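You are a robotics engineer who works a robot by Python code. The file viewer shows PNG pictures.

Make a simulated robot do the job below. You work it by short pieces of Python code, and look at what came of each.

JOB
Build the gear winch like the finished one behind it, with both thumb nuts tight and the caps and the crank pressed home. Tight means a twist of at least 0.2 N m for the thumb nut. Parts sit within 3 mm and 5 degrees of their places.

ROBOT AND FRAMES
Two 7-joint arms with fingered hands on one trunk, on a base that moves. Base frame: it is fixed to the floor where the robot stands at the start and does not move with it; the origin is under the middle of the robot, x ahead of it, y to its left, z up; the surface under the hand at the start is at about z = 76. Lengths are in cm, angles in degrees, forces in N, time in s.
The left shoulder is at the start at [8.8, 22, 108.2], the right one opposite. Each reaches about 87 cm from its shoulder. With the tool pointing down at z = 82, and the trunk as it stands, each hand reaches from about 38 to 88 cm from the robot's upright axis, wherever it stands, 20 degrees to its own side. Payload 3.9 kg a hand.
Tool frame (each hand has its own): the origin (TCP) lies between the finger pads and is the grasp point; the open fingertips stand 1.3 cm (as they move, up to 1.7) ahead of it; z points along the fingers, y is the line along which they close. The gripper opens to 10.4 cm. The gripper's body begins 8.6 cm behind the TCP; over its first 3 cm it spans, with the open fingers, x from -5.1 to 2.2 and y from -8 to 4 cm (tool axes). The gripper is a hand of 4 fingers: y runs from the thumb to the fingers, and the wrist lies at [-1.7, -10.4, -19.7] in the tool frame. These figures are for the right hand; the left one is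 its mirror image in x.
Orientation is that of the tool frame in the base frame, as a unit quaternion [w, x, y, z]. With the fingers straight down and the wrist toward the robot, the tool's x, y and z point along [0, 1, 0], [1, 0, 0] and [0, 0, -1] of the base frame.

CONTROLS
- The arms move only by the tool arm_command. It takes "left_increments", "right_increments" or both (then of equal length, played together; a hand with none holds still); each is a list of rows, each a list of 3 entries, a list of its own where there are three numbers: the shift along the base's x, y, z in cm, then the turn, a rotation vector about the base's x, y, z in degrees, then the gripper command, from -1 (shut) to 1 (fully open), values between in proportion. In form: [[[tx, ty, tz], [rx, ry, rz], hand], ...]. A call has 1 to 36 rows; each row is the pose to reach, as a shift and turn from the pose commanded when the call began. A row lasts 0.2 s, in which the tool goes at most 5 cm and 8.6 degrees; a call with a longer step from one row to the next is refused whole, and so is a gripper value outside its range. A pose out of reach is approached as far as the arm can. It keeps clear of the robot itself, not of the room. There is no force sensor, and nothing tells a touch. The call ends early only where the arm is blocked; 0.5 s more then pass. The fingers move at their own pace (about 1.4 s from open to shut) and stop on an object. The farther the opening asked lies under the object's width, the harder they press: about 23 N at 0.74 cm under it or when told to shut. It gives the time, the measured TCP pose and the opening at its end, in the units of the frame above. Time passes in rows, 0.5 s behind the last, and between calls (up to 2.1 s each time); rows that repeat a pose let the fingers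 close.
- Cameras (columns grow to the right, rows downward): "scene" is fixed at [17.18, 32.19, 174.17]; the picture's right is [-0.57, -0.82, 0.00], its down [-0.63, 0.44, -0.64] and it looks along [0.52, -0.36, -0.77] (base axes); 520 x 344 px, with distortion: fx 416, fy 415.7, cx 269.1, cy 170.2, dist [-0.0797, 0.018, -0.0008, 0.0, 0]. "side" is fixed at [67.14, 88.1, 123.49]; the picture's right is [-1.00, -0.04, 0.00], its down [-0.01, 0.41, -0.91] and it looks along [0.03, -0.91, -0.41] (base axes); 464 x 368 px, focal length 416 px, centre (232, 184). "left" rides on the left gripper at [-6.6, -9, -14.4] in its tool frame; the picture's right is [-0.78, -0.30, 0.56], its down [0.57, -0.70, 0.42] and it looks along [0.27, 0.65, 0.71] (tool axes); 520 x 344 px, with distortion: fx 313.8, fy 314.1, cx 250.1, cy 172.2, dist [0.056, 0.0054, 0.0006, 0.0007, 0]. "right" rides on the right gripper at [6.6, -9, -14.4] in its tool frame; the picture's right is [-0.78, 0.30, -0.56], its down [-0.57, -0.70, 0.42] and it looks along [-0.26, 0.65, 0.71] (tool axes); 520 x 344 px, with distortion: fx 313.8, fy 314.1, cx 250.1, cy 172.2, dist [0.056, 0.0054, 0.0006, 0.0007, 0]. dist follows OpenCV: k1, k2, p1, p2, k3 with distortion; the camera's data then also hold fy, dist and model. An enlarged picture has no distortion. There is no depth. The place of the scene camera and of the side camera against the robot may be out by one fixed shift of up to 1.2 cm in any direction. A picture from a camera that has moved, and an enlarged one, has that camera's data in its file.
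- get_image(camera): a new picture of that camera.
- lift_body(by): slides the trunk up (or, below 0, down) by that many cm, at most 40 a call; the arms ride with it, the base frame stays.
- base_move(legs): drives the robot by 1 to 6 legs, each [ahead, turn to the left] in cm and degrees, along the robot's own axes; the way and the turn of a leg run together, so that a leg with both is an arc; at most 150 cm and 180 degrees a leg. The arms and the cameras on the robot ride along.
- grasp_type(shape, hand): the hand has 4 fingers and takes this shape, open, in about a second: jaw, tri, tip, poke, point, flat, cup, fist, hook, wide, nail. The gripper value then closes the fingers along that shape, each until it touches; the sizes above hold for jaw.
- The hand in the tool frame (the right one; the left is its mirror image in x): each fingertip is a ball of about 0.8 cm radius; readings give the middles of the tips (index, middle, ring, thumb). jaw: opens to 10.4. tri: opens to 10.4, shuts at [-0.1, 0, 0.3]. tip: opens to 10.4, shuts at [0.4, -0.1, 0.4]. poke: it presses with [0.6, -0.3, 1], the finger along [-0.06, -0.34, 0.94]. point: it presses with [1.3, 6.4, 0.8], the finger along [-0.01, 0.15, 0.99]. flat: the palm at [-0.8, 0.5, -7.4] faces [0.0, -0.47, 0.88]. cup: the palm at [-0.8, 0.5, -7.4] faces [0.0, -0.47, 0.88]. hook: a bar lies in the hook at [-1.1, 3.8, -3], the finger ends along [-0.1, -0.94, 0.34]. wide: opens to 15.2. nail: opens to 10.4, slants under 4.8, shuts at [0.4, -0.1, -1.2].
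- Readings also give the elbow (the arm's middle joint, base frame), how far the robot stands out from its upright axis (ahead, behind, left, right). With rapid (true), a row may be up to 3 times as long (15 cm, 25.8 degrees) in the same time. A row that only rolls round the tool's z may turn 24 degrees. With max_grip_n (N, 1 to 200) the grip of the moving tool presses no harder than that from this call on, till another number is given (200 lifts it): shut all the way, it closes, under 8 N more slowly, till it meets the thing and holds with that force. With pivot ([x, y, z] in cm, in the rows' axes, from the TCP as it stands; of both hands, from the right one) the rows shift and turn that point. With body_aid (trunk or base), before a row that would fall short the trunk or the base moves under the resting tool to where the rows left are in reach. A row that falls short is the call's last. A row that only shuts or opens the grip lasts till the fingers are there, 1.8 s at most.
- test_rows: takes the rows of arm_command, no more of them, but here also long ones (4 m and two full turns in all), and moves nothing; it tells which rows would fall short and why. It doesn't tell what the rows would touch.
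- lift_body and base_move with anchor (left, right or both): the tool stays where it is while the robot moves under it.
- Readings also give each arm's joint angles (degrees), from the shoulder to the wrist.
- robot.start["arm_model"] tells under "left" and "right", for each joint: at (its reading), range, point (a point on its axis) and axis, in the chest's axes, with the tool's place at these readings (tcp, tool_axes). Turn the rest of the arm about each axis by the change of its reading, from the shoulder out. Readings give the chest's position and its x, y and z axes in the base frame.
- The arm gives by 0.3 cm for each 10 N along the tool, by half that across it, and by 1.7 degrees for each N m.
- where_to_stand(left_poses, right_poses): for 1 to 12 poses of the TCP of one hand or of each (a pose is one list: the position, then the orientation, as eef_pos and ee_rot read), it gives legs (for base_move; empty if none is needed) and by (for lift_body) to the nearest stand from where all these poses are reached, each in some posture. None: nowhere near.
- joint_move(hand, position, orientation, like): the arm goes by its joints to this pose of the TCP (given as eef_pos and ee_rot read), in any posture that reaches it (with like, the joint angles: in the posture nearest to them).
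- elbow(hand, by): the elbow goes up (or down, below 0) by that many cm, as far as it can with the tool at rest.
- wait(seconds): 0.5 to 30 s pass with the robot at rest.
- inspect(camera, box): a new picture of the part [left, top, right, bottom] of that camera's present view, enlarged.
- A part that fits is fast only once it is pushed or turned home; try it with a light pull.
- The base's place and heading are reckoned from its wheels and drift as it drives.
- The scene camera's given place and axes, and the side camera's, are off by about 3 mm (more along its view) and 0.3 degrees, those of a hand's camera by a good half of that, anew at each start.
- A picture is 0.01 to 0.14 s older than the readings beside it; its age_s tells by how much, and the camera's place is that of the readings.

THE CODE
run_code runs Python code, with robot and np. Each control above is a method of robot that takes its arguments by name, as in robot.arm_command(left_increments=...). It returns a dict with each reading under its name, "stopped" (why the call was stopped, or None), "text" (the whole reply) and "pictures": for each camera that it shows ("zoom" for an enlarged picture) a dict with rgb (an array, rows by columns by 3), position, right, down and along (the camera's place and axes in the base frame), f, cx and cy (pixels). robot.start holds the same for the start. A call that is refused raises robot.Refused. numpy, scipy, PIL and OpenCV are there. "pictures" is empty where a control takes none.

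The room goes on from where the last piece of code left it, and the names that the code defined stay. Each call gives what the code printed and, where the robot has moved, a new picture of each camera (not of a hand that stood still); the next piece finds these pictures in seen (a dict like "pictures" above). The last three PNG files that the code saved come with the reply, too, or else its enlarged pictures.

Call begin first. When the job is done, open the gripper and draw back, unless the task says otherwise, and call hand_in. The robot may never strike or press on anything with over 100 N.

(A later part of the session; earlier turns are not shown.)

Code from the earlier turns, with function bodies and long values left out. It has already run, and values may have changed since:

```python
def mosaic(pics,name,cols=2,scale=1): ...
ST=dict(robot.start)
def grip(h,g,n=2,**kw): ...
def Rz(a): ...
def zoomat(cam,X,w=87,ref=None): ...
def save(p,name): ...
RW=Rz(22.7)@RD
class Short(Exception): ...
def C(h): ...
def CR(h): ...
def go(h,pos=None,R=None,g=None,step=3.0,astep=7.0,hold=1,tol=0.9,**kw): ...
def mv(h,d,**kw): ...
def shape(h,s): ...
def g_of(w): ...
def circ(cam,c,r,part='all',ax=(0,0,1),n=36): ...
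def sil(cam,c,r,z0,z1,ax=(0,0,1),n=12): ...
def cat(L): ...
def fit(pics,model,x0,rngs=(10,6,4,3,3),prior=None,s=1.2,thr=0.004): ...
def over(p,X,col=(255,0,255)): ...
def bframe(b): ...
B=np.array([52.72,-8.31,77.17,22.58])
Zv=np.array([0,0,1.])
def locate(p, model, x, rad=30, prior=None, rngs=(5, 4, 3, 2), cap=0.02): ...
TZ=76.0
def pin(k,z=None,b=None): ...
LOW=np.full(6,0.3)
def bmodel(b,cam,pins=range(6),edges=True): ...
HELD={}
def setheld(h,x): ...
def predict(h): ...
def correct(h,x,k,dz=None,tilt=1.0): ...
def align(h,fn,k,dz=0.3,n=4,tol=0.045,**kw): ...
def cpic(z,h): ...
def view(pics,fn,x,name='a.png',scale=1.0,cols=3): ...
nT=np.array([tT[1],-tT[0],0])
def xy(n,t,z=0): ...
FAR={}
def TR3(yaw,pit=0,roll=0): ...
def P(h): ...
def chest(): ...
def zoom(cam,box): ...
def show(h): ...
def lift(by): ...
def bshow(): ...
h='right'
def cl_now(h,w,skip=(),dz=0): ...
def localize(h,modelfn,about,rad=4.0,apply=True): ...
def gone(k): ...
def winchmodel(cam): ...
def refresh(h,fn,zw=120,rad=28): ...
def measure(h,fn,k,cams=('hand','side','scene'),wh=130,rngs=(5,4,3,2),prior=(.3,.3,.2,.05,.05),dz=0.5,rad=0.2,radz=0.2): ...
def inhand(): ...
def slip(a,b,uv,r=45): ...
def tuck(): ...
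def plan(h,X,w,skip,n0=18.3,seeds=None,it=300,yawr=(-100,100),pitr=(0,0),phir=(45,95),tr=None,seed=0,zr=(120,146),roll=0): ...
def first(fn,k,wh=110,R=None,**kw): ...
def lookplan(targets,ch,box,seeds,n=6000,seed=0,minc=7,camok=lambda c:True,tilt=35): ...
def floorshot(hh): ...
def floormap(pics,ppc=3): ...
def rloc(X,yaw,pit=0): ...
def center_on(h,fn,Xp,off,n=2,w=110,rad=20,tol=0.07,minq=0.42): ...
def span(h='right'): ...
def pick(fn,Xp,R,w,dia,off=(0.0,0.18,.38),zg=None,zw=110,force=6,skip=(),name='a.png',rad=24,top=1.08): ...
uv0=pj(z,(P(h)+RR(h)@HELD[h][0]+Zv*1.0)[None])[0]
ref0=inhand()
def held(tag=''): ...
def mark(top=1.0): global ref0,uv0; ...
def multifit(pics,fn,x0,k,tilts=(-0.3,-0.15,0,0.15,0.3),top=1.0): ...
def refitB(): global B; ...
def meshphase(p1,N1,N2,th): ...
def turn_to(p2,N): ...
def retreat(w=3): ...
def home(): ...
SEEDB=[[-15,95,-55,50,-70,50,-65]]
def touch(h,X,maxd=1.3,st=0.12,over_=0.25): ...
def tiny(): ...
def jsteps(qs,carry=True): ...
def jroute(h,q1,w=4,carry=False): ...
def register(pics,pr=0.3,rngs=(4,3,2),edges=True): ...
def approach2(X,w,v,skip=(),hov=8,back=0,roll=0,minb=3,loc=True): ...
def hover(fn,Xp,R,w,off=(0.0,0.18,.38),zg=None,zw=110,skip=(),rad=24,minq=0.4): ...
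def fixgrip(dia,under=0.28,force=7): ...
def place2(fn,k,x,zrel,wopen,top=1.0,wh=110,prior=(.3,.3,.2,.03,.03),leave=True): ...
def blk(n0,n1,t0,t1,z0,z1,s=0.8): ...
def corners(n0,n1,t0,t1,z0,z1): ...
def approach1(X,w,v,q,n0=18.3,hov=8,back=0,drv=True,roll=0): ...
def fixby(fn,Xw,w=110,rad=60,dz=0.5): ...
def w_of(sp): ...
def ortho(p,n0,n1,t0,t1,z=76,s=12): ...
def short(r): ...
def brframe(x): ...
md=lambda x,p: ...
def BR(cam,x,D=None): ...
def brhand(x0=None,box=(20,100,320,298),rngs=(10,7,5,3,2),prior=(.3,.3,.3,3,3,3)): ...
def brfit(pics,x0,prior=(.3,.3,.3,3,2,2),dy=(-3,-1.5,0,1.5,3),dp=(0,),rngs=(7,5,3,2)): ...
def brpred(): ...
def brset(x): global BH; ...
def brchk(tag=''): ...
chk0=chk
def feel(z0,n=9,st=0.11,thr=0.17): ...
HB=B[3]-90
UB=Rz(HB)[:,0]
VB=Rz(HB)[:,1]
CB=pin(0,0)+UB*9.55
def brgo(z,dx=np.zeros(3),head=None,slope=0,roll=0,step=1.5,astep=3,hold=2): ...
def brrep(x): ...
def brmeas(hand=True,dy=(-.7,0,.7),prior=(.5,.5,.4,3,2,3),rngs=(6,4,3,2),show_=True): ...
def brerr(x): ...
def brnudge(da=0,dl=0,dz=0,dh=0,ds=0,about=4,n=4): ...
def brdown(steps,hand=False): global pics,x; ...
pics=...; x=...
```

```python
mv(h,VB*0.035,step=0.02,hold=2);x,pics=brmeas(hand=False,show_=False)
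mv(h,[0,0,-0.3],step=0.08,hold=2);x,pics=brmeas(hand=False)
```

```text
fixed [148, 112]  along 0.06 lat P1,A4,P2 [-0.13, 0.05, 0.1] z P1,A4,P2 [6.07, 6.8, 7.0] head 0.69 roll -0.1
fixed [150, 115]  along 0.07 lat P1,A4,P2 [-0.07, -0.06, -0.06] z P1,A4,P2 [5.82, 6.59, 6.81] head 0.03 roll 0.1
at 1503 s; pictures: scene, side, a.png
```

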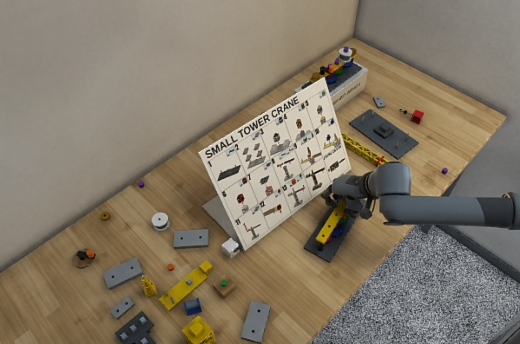

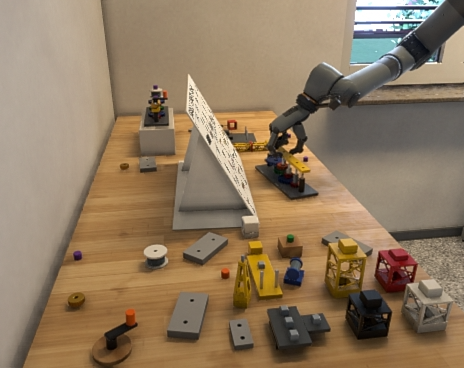

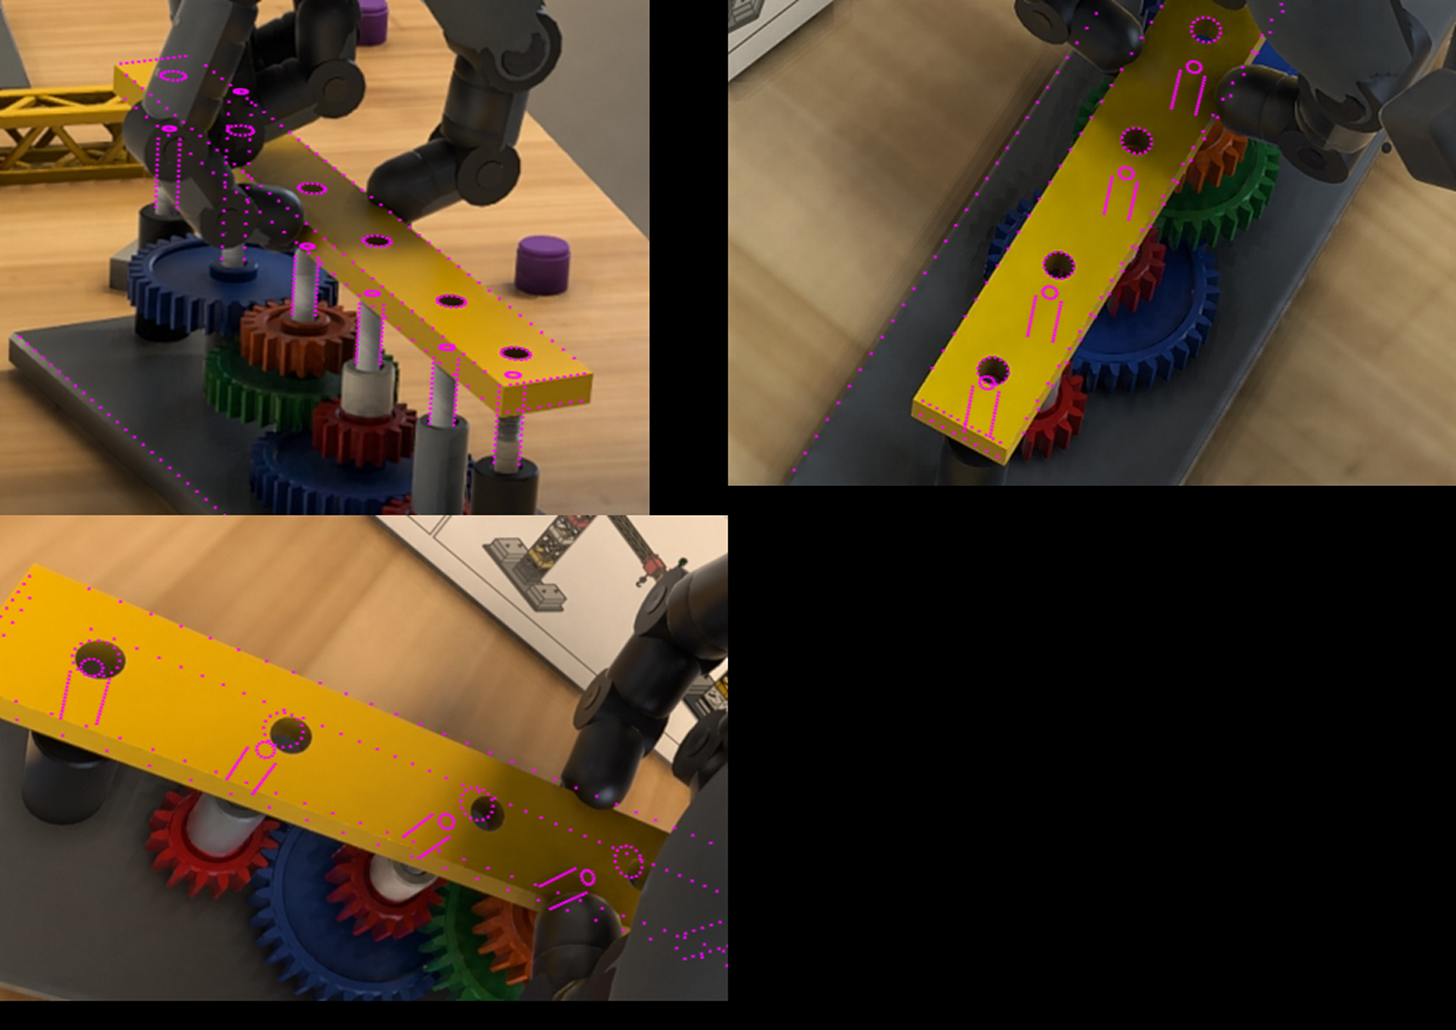

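```python
for i in range(6):
    E=brerr(x);zc_=E[:,2].mean()
    if zc_<4.4: break
    ds=-np.clip(x[4],-1.2,1.2)*0.8
    brnudge(-0.4*E[:,0].mean(),-0.5*E[:,1].mean(),-0.42,0,ds,about=0 if x[4]>0 else 5,n=4);x,pics=brmeas(hand=False)
    E2=brerr(x)
    if abs(x[4])>4.5 or E2[:,2].mean()>zc_-0.2 or abs(x[5])>7: print('resists');break
```

```text
fixed [141, 111]  along 0.0 lat P1,A4,P2 [-0.1, -0.05, -0.04] z P1,A4,P2 [5.25, 5.97, 6.18] head 0.18 roll 0.5
fixed [141, 113]  along -0.0 lat P1,A4,P2 [-0.09, -0.03, -0.02] z P1,A4,P2 [5.08, 5.05, 5.04] head 0.21 roll -0.5
fixed [132, 109]  along 0.02 lat P1,A4,P2 [-0.06, 0.06, 0.1] z P1,A4,P2 [4.53, 4.76, 4.82] head 0.47 roll -0.5
fixed [122, 109]  along -0.03 lat P1,A4,P2 [-0.07, 0.04, 0.07] z P1,A4,P2 [4.19, 4.12, 4.1] head 0.42 roll -0.3
at 1508 s; pictures: scene, right, side, a.png
```

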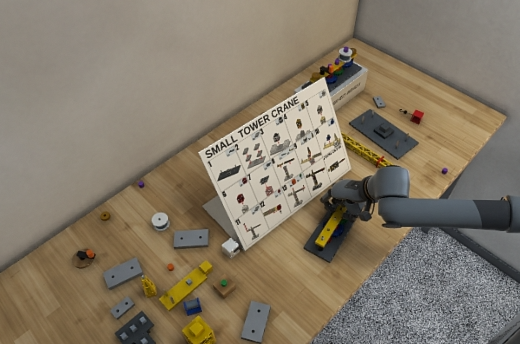

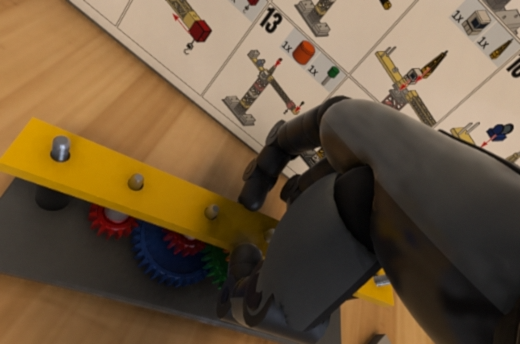

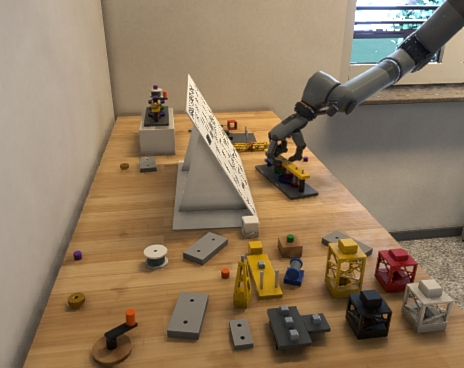

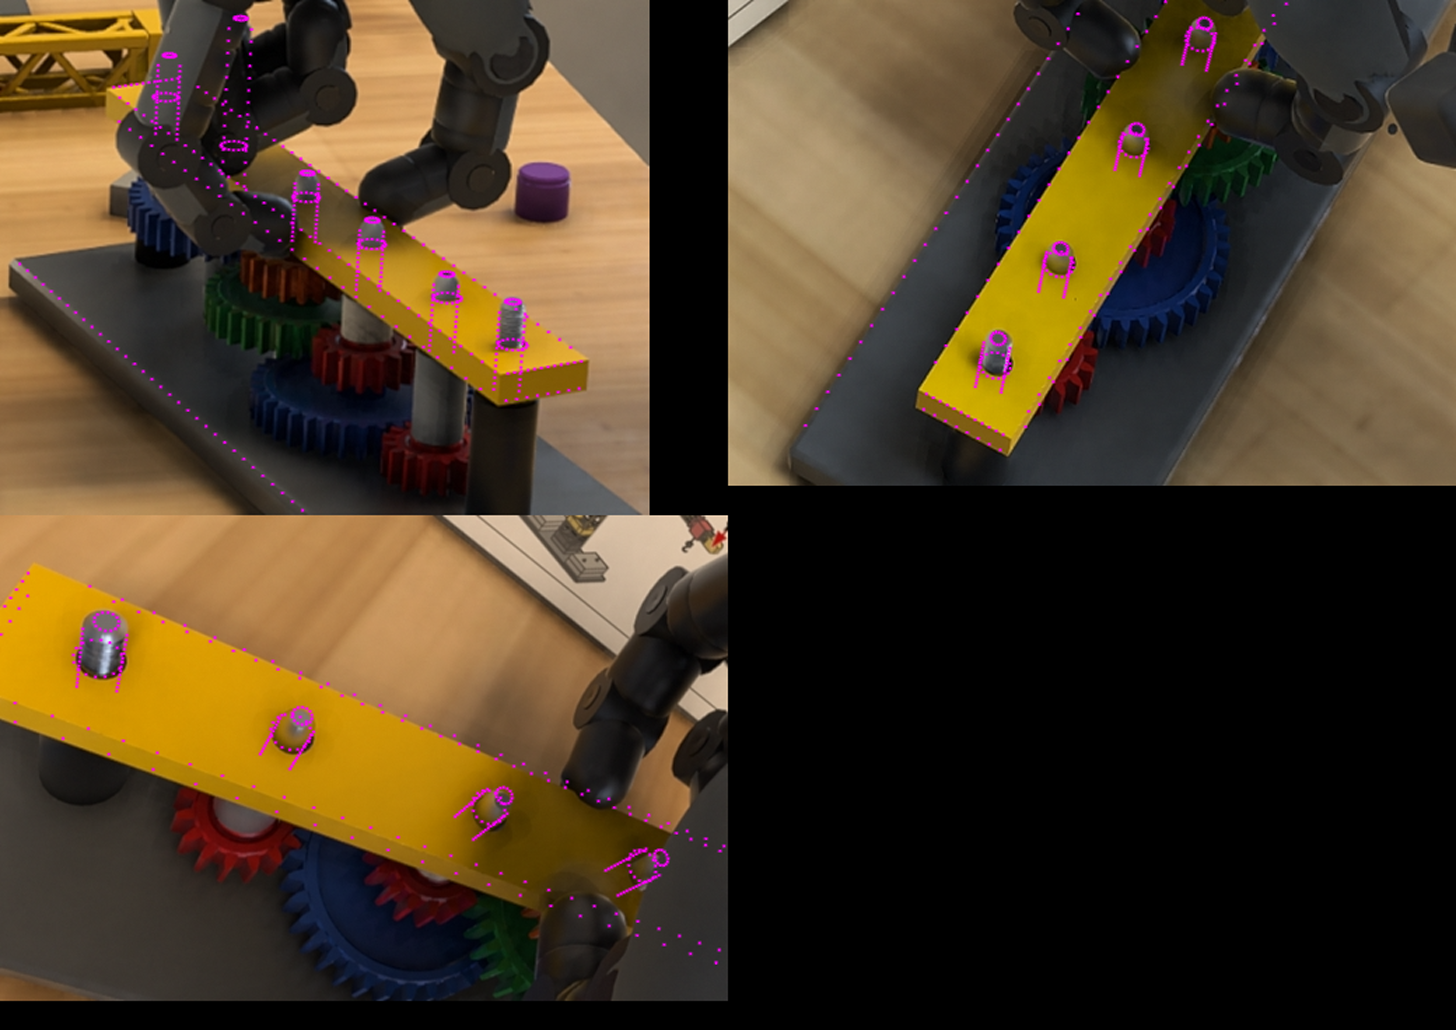

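```python
mv(h,[0,0,-0.35],step=0.12,hold=2);x,pics=brmeas(hand=False,show_=False)
grip(h,g_of(3.3),4);go(h,[C(h)[0],C(h)[1],90],step=1.2);go(h,[50,-24,93],RW)
chk=chk0
LOW[:]=[4.45,4.45,4.45,4.45,4.45,4.45]
xs=np.r_[CB+Zv*3.6,HB,0,0];pics=[register([zoomat(c,xs[:3]+UB*s-Zv*0.7,w)],0.03,(4,3,2),False)[0][0] for c,w,s in(('side',62,0),('scene',66,-5),('scene',66,5))]
pics+=register([zoom(h,[20,80,300,265])])[0]
x,q_=brfit(pics[:3],xs,prior=(.3,.3,.4,2,2,3),dy=(0,));print(q_);brrep(x);XBR=x
mosaic([over(p,BR(p['position'],x)[0]) for p in pics],'a.png',cols=2,scale=1.4)
```

```text
fixed [112, 105]  along -0.01 lat P1,A4,P2 [0.05, -0.01, -0.02] z P1,A4,P2 [3.68, 3.72, 3.74] head -0.21 roll -0.0
[166, 99, 119]
  along -0.03 lat P1,A4,P2 [0.05, 0.0, -0.01] z P1,A4,P2 [3.69, 3.69, 3.7] head -0.19 roll -0.2
at 1515 s; pictures: scene, right, side, a.png
```

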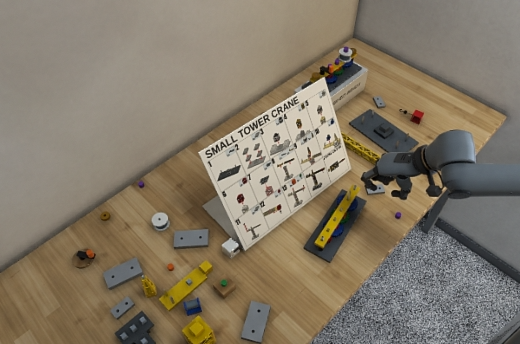

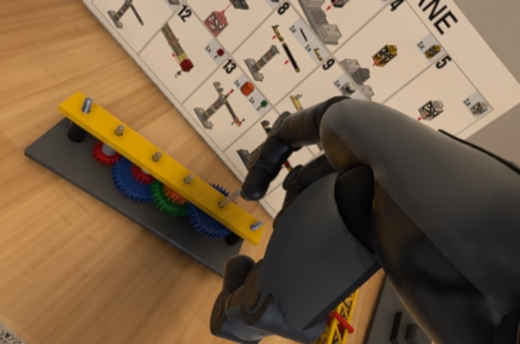

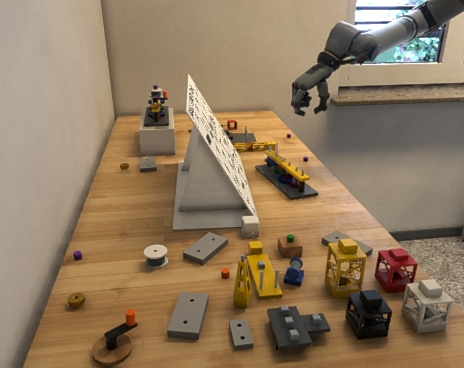

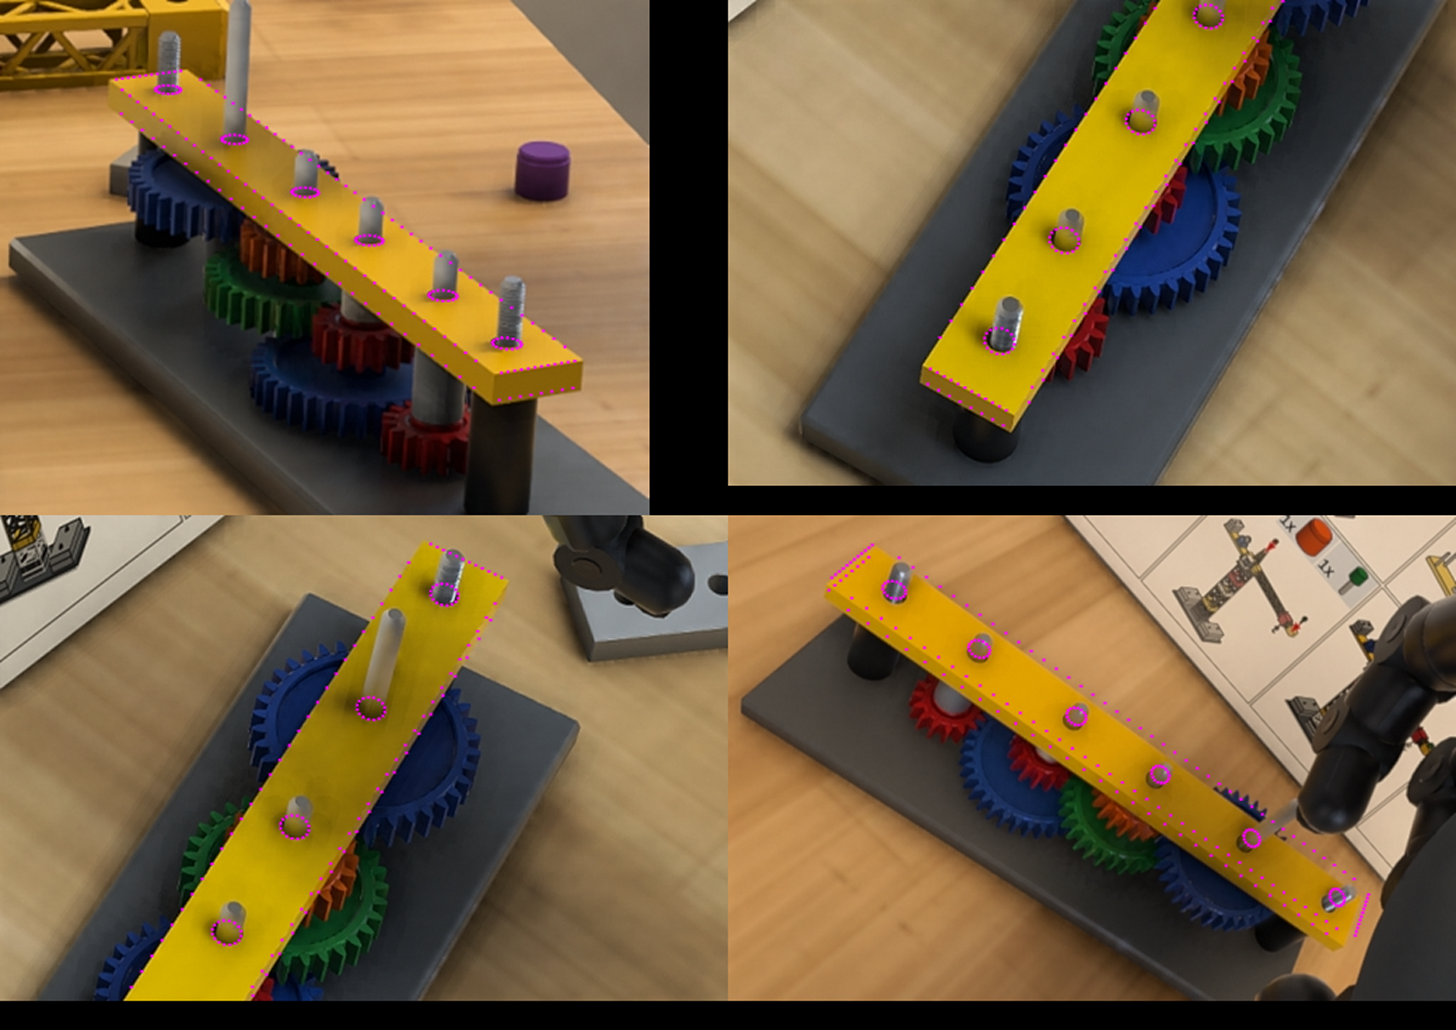

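```python
mosaic([zoomat('side',FAR['nutL']+Zv*.7,30),zoomat('scene',FAR['nutL']+Zv*.7,30),zoomat('side',FAR['nutB']+Zv*.7,30),zoomat('side',FAR['drum']+Zv*1.3,40),zoomat('side',xy(91.5,27,78),70),zoomat('scene',xy(91.5,27,78),50)],'a.png',cols=3)
```

```text
at 1515 s; pictures: a.png
```

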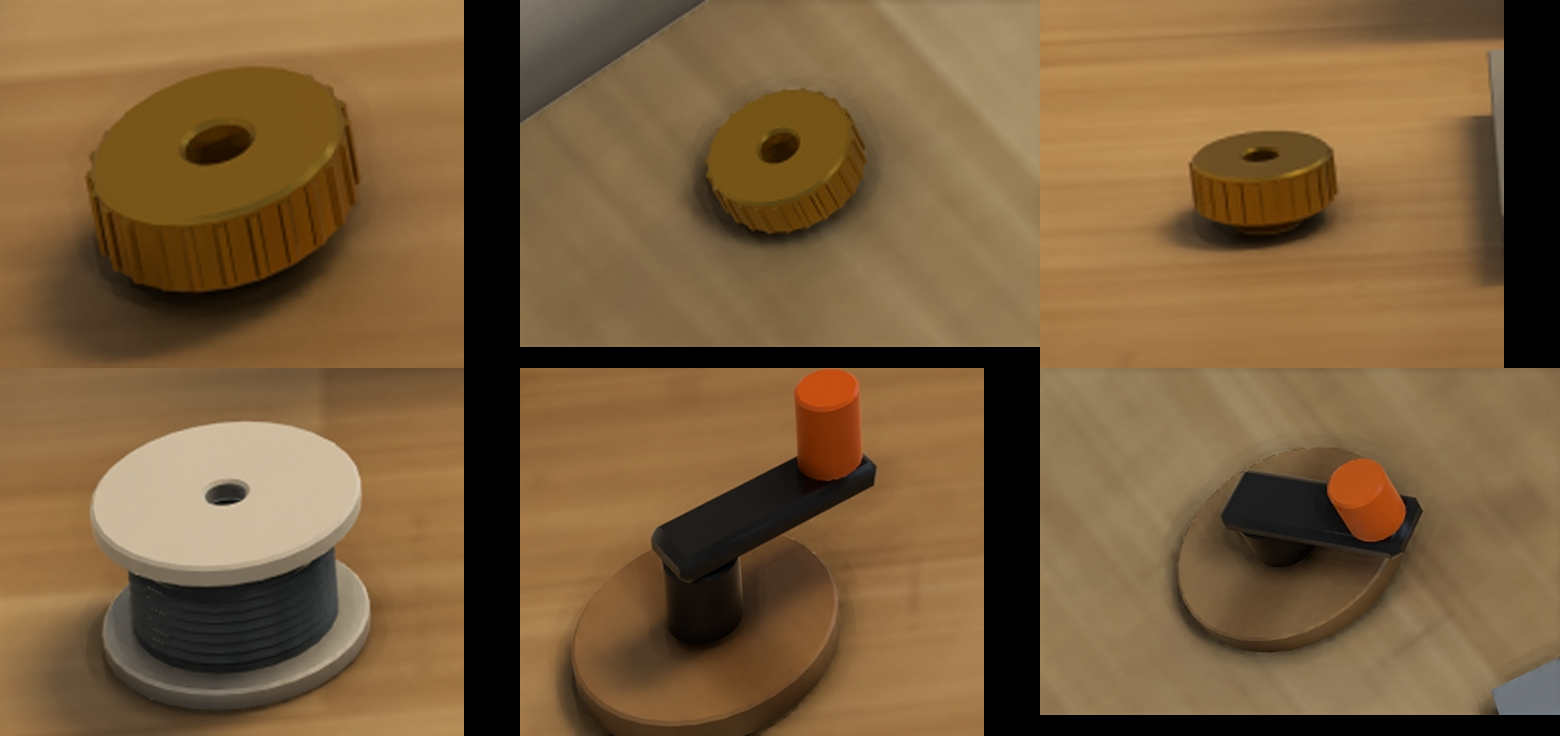

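```python
_bmodel_old=bmodel
BRZ=3.69
def bmodel(b,cam,pins=range(6),edges=True):
    o,u,v=bframe(b);M=_bmodel_old(b,cam,pins,edges);xx=np.r_[o+u*9.55+Zv*BRZ,b[3]-90,0,0];X,T=BR(cam,xx);n=len(X)-6*16
    return cat([M,(X[:n],T[:n])])
ND=dict(r=1.36,h=1.35,c=0.45,rh=0.36)
def NUT(cam,c,ax=Zv,D=None):
    D=D or ND;c=np.array(c,float);ax=np.array(ax,float)/np.linalg.norm(ax)
    return cat([sil(cam,c,D['r'],D['c']+.08,D['h']-.12,ax,n=8),circ(cam,c+ax*D['c'],D['r']-.03,'near',ax,n=40),circ(cam,c+ax*(D['h']-.02),D['r']-.07,'all',ax,n=44),circ(cam,c+ax*D['h'],D['rh'],'all',ax,n=20)])
ps=[zoomat('side',FAR['nutL']+Zv*.7,30),zoomat('scene',FAR['nutL']+Zv*.7,30)];ims=[]
for p in ps:
    y,q_=locate(p,lambda x,p:NUT(p['position'],np.r_[x,TZ]),FAR['nutL'][:2],40)
    md=lambda x,p:NUT(p['position'],np.r_[x[:2],TZ],Zv,dict(r=x[2],h=1.35,c=x[3],rh=x[4]))
    y,q_=fit([p],md,np.r_[y,1.36,.45,.36],rngs=(8,6,4,3));print(y,q_);ims.append(over(p,md(y,p)[0]))
z=zoom(h,[20,80,300,265]);(z,),d,q_=register([z]);print(d,q_);ims.append(over(z,bmodel(B,z['position'])[0]))
mosaic(ims,'a.png',cols=3)
X=FAR['nutB'].copy();X[2]=77.35
res=plan(h,X,4.0,('nutB',),seeds=SEEDB,it=500,phir=(70,90),tr=(-45,-25));print(short(res))
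```

```text
[94.58 34.65  1.35  0.48  0.32] [70]
[94.58 34.33  1.35  0.52  0.34] [80]
[-0.06 -0.11  0.29] [264]
[(7.3, [-38.3, 80.9, 122.0, -75.8, 0.0], [3, 97, -82, 55, -67, 50, -63], (2.8, 2.5, 'plate', 7.2))]
at 1515 s; pictures: a.png
```

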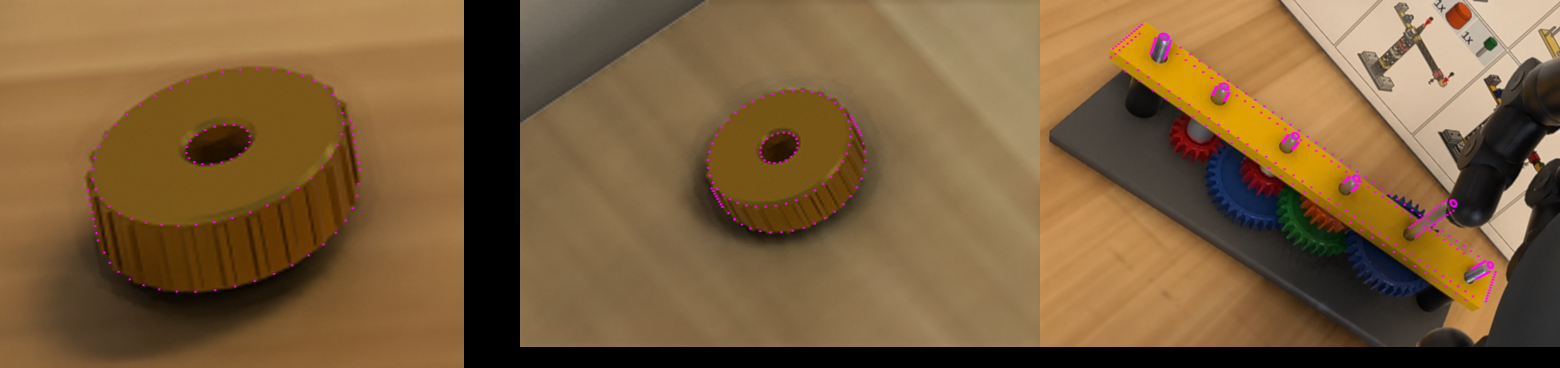

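```python
ND.update(r=1.35,c=0.49,rh=0.33)
o0=localize(h,winchmodel,pin(2),rad=1.5);bshow()
go(h,[50,-27,100],RW);shape(h,'tri');tuck()
s_,v,q,c_=res[0]
o=approach1(X,3.9,v,q);mosaic([o0,o],'a.png',cols=2)
```

```text
loc [-0.06 -0.02 -0.77] ratio 1.17 [277]
base nt [ 0.04 -1.02] phi -11.4 chest z 129.1
base nt [18.1 -0.2] phi 88.3 chest z 135.0
base nt [ 19.3  -37.43] phi 81.1 chest z 135.0
top [ -1. 123. -83.  83. -63.  46. -61.] 0.01
right [ 98.4  -25.44 114.03] nt [ 91.93 -43.33] open 3.77 J [-2, 123, -82, 84, -63, 45, -61]
at 1551 s; pictures: scene, right, left, side, a.png
```

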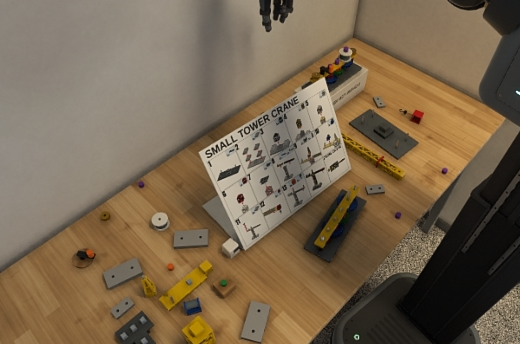

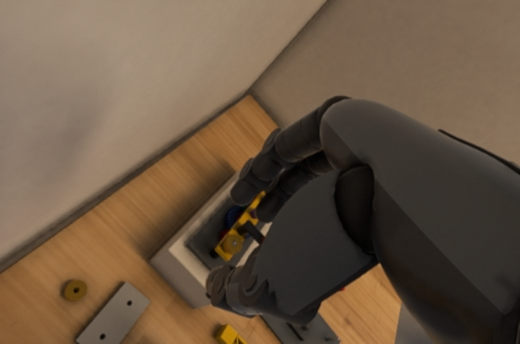

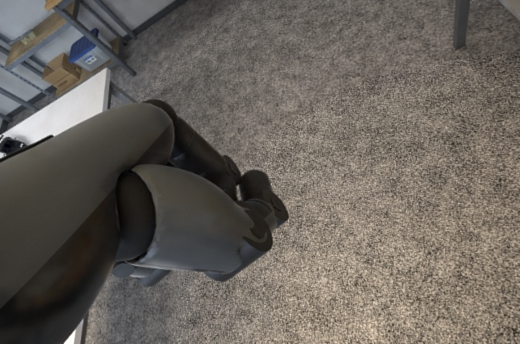

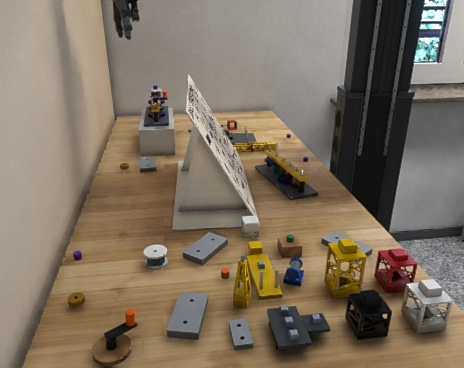

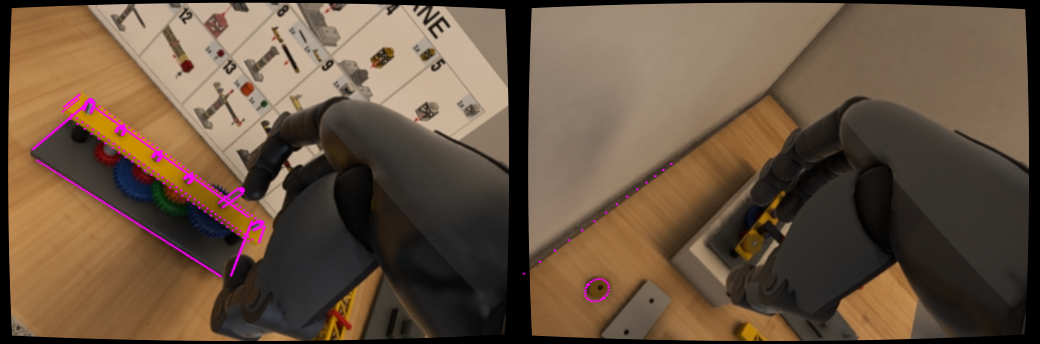

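```python
def down(fn,Xw,v,X,w,skip,back=0.0,zw=(60,130),minb=3,hov=8):
    o1=fixby(fn,Xw,zw[0],70);R=TR3(v[3],v[4]);dzc=chest()[0][2]-v[2]
    go(h,X+[0,0,hov+dzc]-nT*back,R,step=2);cs=[cl_now(h,w,skip,-d) for d in np.linspace(0,dzc,6)];print(' descent',min(c[0] for c in cs),min(c[1] for c in cs),min(c[3] for c in cs))
    if min(c[0] for c in cs)<1.8 or min(c[1] for c in cs)<1.5 or min(c[3] for c in cs)<minb: save(o1,'a.png');raise Short('tight')
    lift(-dzc);o2=fixby(fn,Xw,zw[1],50);show(h);return R,[o1,o2]
R_,os0=down(NUT,FAR['nutB'],v,X,3.9,('nutB',))
Xp,os_=hover(NUT,FAR['nutB'],R_,3.9,zg=77.5,skip=('nutB',),zw=120,minq=0.35)
mosaic(os0+os_,'a.png',cols=2);print(P(h),C(h))
```

```text
shift [-0.01 -0.42  0.  ] [58]
 descent 3.0 6.2 10.2
 shift [0.07 0.25 0.  ] [67]
right [102.73 -25.01  85.54] nt [ 96.27 -43.71] open 3.77 J [1, 112, -84, 68, -61, 48, -66]
 seen [-0.15 -0.07] [67]
 clear (3.0, 2.4, 'plate', 7.4)
 part [102.59 -24.77] [72] off [-0.11  0.05]
 part [102.55 -24.73] [75] off [-0.02 -0.05]
[102.43 -24.56  77.65] [102.51 -24.61  77.5 ]
at 1559 s; pictures: scene, right, left, side, a.png
```

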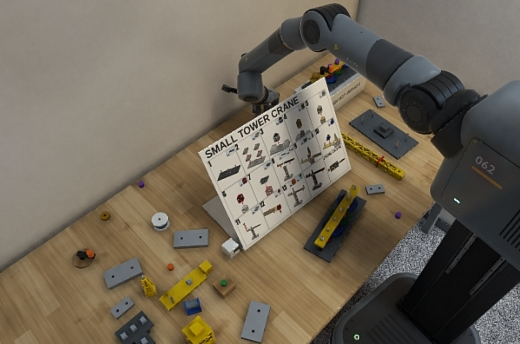

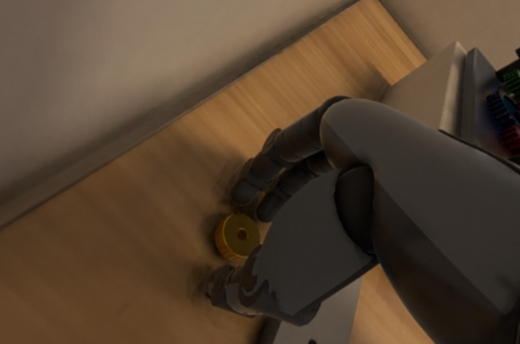

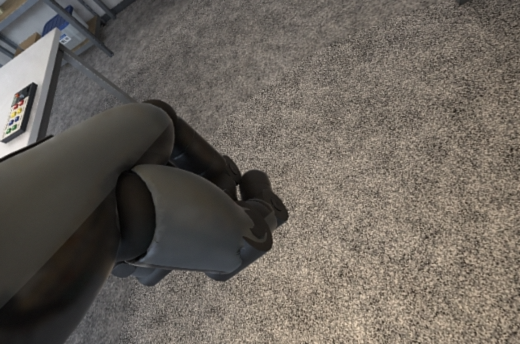

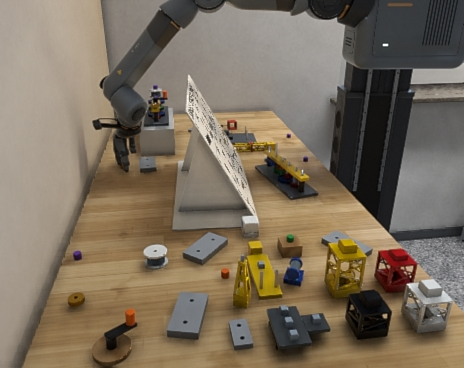

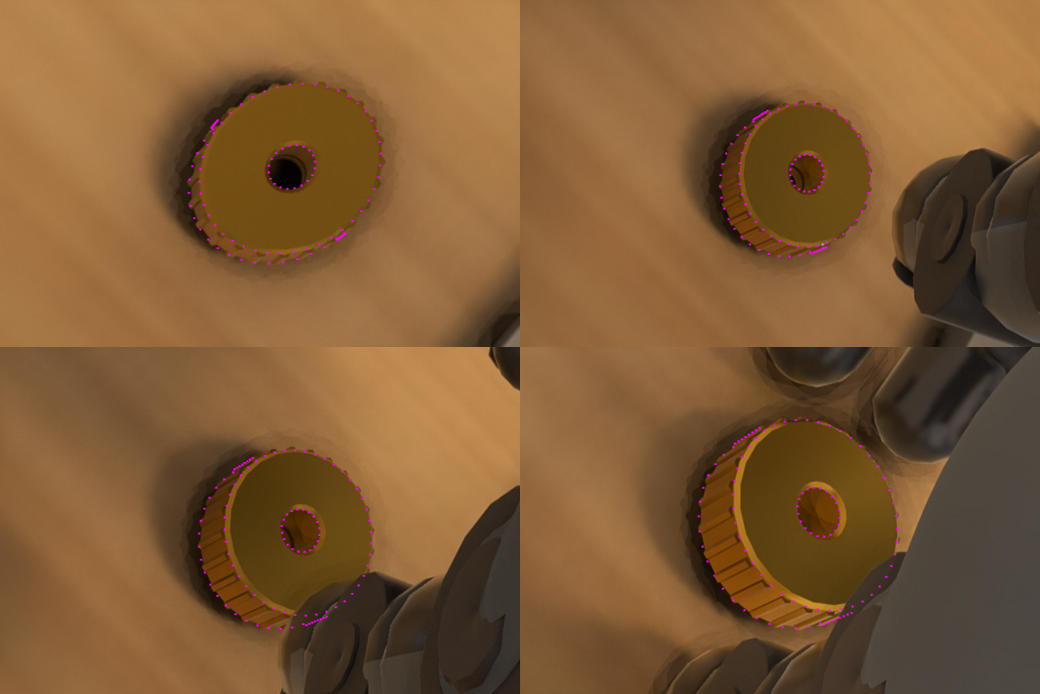

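```python
def take(fn,Xp,dia,sp,zc,force=7,zw=120,top=1.35,zb=None):
    mv(h,[0,0,zc-C(h)[2]],step=0.15,hold=2);zr=P(h)[2]
    grip(h,g_of(dia+0.3),1,max_grip_n=force);grip(h,g_of(w_of(sp)),5,max_grip_n=force);s0=span();print(' z',zr,P(h)[2],'span',s0,ST['right_fingertips'])
    setheld(h,np.r_[Xp[:2],Xp[2]+C(h)[2]-P(h)[2],0,0]);z1=zoomat(h,Xp+[0,0,top*.6],zw)
    mv(h,[0,0,2.2],step=0.6,hold=2);print(' span',span(),ST['right_fingertips']);refresh(h,fn,zw=zw,rad=35)
    z2=cpic(zoomat(h,predict(h)[:3]+[0,0,top*.6],zw),h);mark(top)
    mosaic([z1,over(z2,fn(z2['position'],predict(h)[:3],Zv)[0]),zoomat('side',P(h),35)],'a.png',cols=3)
take(NUT,Xp,2.75,3.4,77.25)
```

```text
z 77.32 77.25 span 3.55 [[0.79, 1.69, 0.46], [-1.05, 1.77, 0.5], [-2.9, -0.76, -6.14], [0.02, -1.82, 0.23]]
 span 3.55 [[0.79, 1.69, 0.46], [-1.05, 1.77, 0.5], [-3.06, -0.4, -6.43], [0.02, -1.82, 0.23]]
 in hand moved [-0.21 -0.09] [42]
at 1565 s; pictures: scene, right, side, a.png
```

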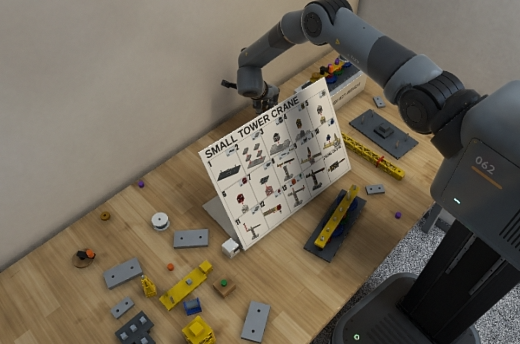

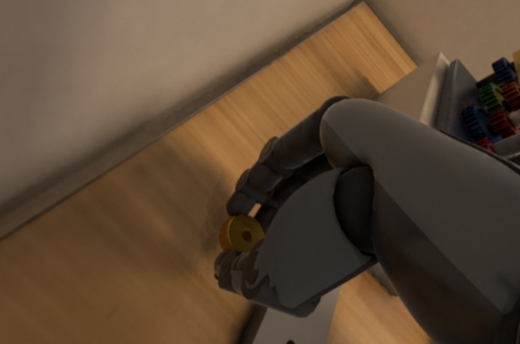

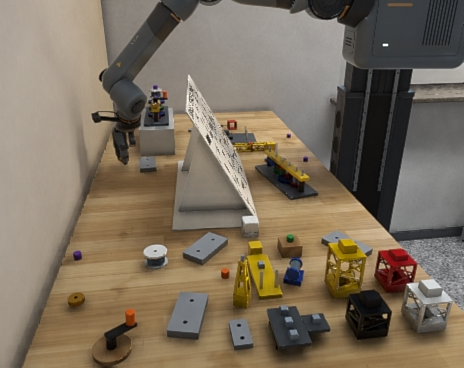

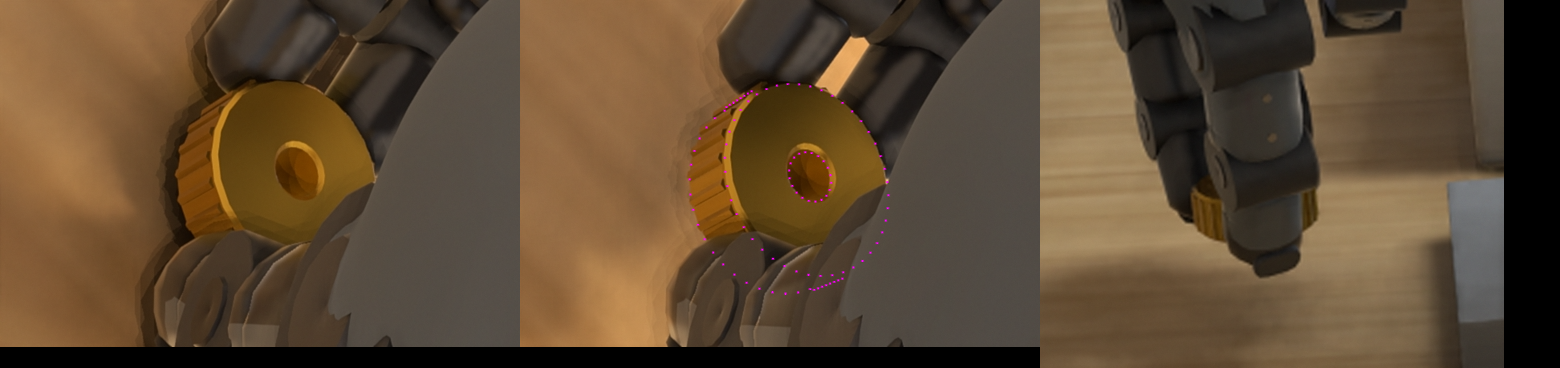

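```python
gone('nutB');mv(h,[0,0,5],step=1.0);chk('up');retreat(3);o=home()
x,pics=first(NUT,5,wh=120,R=RW,prior=(.4,.4,.3,.05,.05));print(span())
```

```text
ok up (0, 0, 0.97) 3.55;ascent 3.3 6.2 9.8
 ok lift (2, 0, 0.71) 3.5; ok j0 (-3, 0, 0.46) 3.56; ok j1 (0, 1, 0.63) 3.45; ok j2 (0, 1, 0.62) 3.45; ok j3 (0, 1, 0.71) 3.45; ok j4 (0, 1, 0.75) 3.45; ok j5 (1, 1, 0.72) 3.45; ok j6 (1, 1, 0.72) 3.45; ok j7 (2, 0, 0.7) 3.45;base nt [17.53 -1.1 ] phi 1.5 chest z 135.0
base nt [0.23 0.38] phi -10.8 chest z 135.0
 ok home (-6, 11, 0.73) 3.58; loc [ 0.04 -0.26 -1.65] ratio 1.23 [435]
base nt [-0.47 -0.85] phi -9.2 chest z 129.1
 loc [ 0.04 -0.14  0.03] ratio 1.25 [314]
 ok  (-6, 11, 0.66) 3.58; reg [ 0.3  -0.01 -0.26] [41, 204]
part-pin [-0.46  0.03  0.49] tilt [ 1.5 -0.7] inl [52, 42, 42] 
3.58
at 1606 s; pictures: scene, right, left, side, a.png
```

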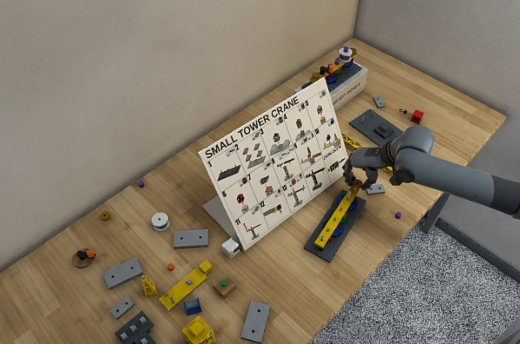

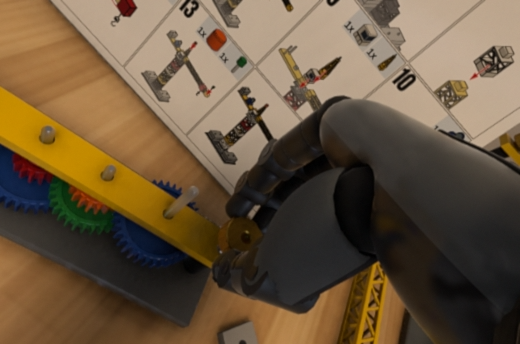

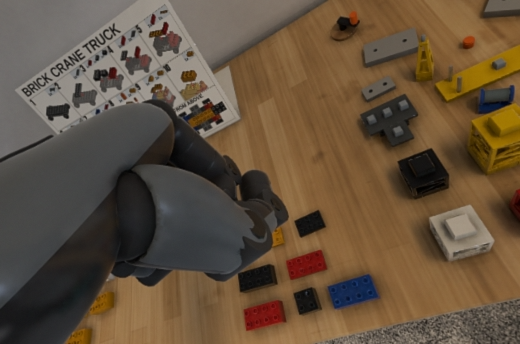

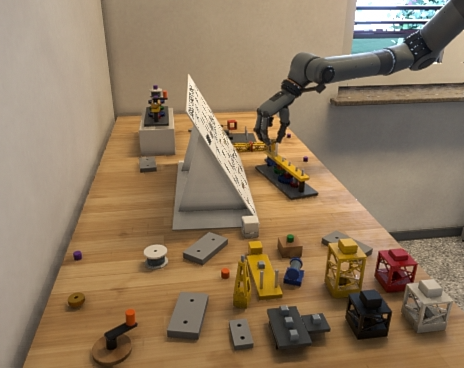

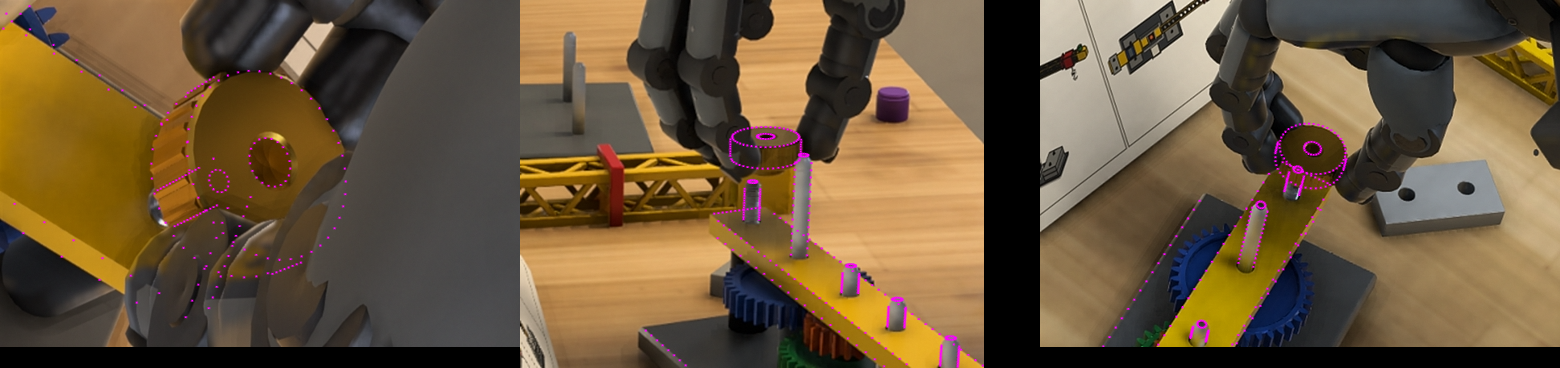

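```python
Rn=Rz(42)@CR(h);go(h,pin(5)+Zv*0.7-Rn@HELD[h][0],Rn,step=1.0,astep=5,hold=2);show(h)
x,pics=measure(h,NUT,5,wh=120,rad=0.45,radz=0.3,prior=(.3,.3,.2,.04,.04));correct(h,x,5,0.35)
x,pics=align(h,NUT,5,wh=120,prior=(.3,.3,.2,.04,.04),tol=0.06,n=4);view(pics,NUT,x)
```

```text
right [ 60.02 -25.72  85.57] nt [ 54.18 -36.46] open 1.62 J [26, 47, -30, 81, 82, -60, -51]
 reg [([0.06, -0.31, 0.21], [31, 170]), ([-0.0, 0.01, -0.06], [0]), ([0.08, -0.07, -0.01], [0])]
part-pin [-0.06  0.18  0.73] tilt [1.7 2.3] inl [48, 30, 44] 
part-pin [0.04 0.09 0.48] tilt [-1.3 -1.3] inl [50, 38, 44] 
part-pin [-0.03 -0.02  0.18] tilt [-0.2  0.2] inl [47, 32, 54]
at 1610 s; pictures: scene, right, side, a.png
```

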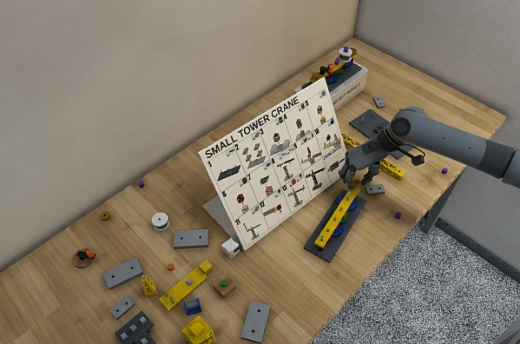

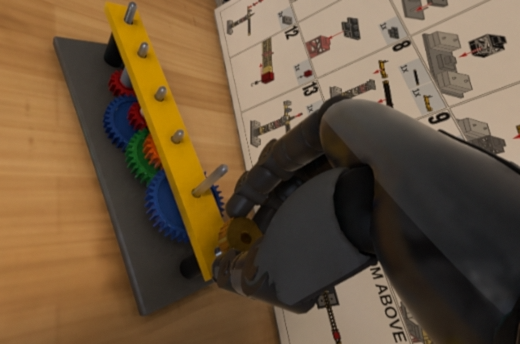

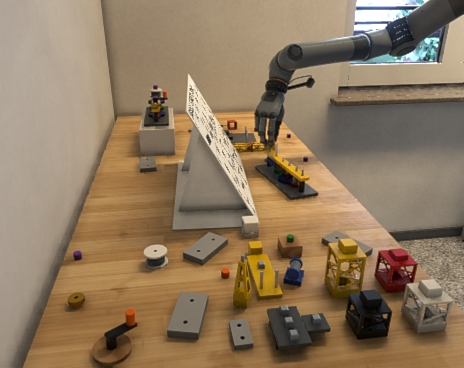

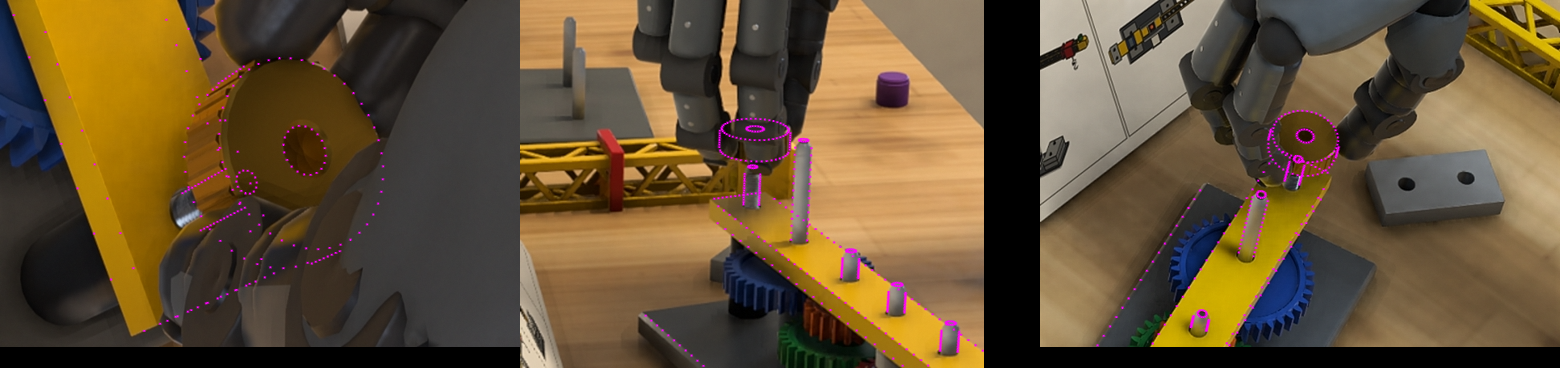

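```python
mark(1.35);kwn=dict(wh=120,prior=(.2,.2,.3,.03,.03),cams=('hand','scene'))
for i in range(7):
    zexp=x[2]-0.2;mv(h,[0,0,-0.2],step=0.1,hold=2);sl=slip(ref0,inhand(),uv0,r=55);print(round(C(h)[2],2),'lag',round(P(h)[2]-C(h)[2],2),sl,span(),end=' ')
    x,pics=measure(h,NUT,5,**kwn)
    if np.hypot(sl[0],sl[1])>7 or P(h)[2]-C(h)[2]>0.25: break
view(pics,NUT,x)
```

```text
84.78 lag -0.05 (0, 0, 0.96) 3.58 part-pin [-0.01  0.04  0.04] tilt [1.  0.5] inl [52, 49] 
84.58 lag 0.09 (0, -1, 0.9) 3.58 part-pin [-0.02 -0.03 -0.2 ] tilt [-0.9  0.1] inl [44, 56] 
84.38 lag -0.03 (1, 0, 0.81) 3.58 part-pin [ 0.    0.02 -0.36] tilt [-2.4  0.6] inl [53, 55] 
84.18 lag -0.0 (2, -1, 0.7) 3.59 part-pin [ 0.01  0.02 -0.62] tilt [-2.5  0.3] inl [51, 54] 
83.98 lag 0.01 (1, -1, 0.65) 3.6 part-pin [ 0.05  0.01 -0.77] tilt [-1.9 -0.1] inl [45, 47] 
83.78 lag -0.12 (1, 0, 0.46) 3.6 part-pin [-0.02 -0.04 -1.03] tilt [-0.6  0.2] inl [45, 60] 
83.58 lag 0.08 (0, 0, 0.51) 3.61 part-pin [ 0.01 -0.01 -1.16] tilt [-0.6  0.1] inl [45, 55]
at 1618 s; pictures: scene, right, side, a.png
```

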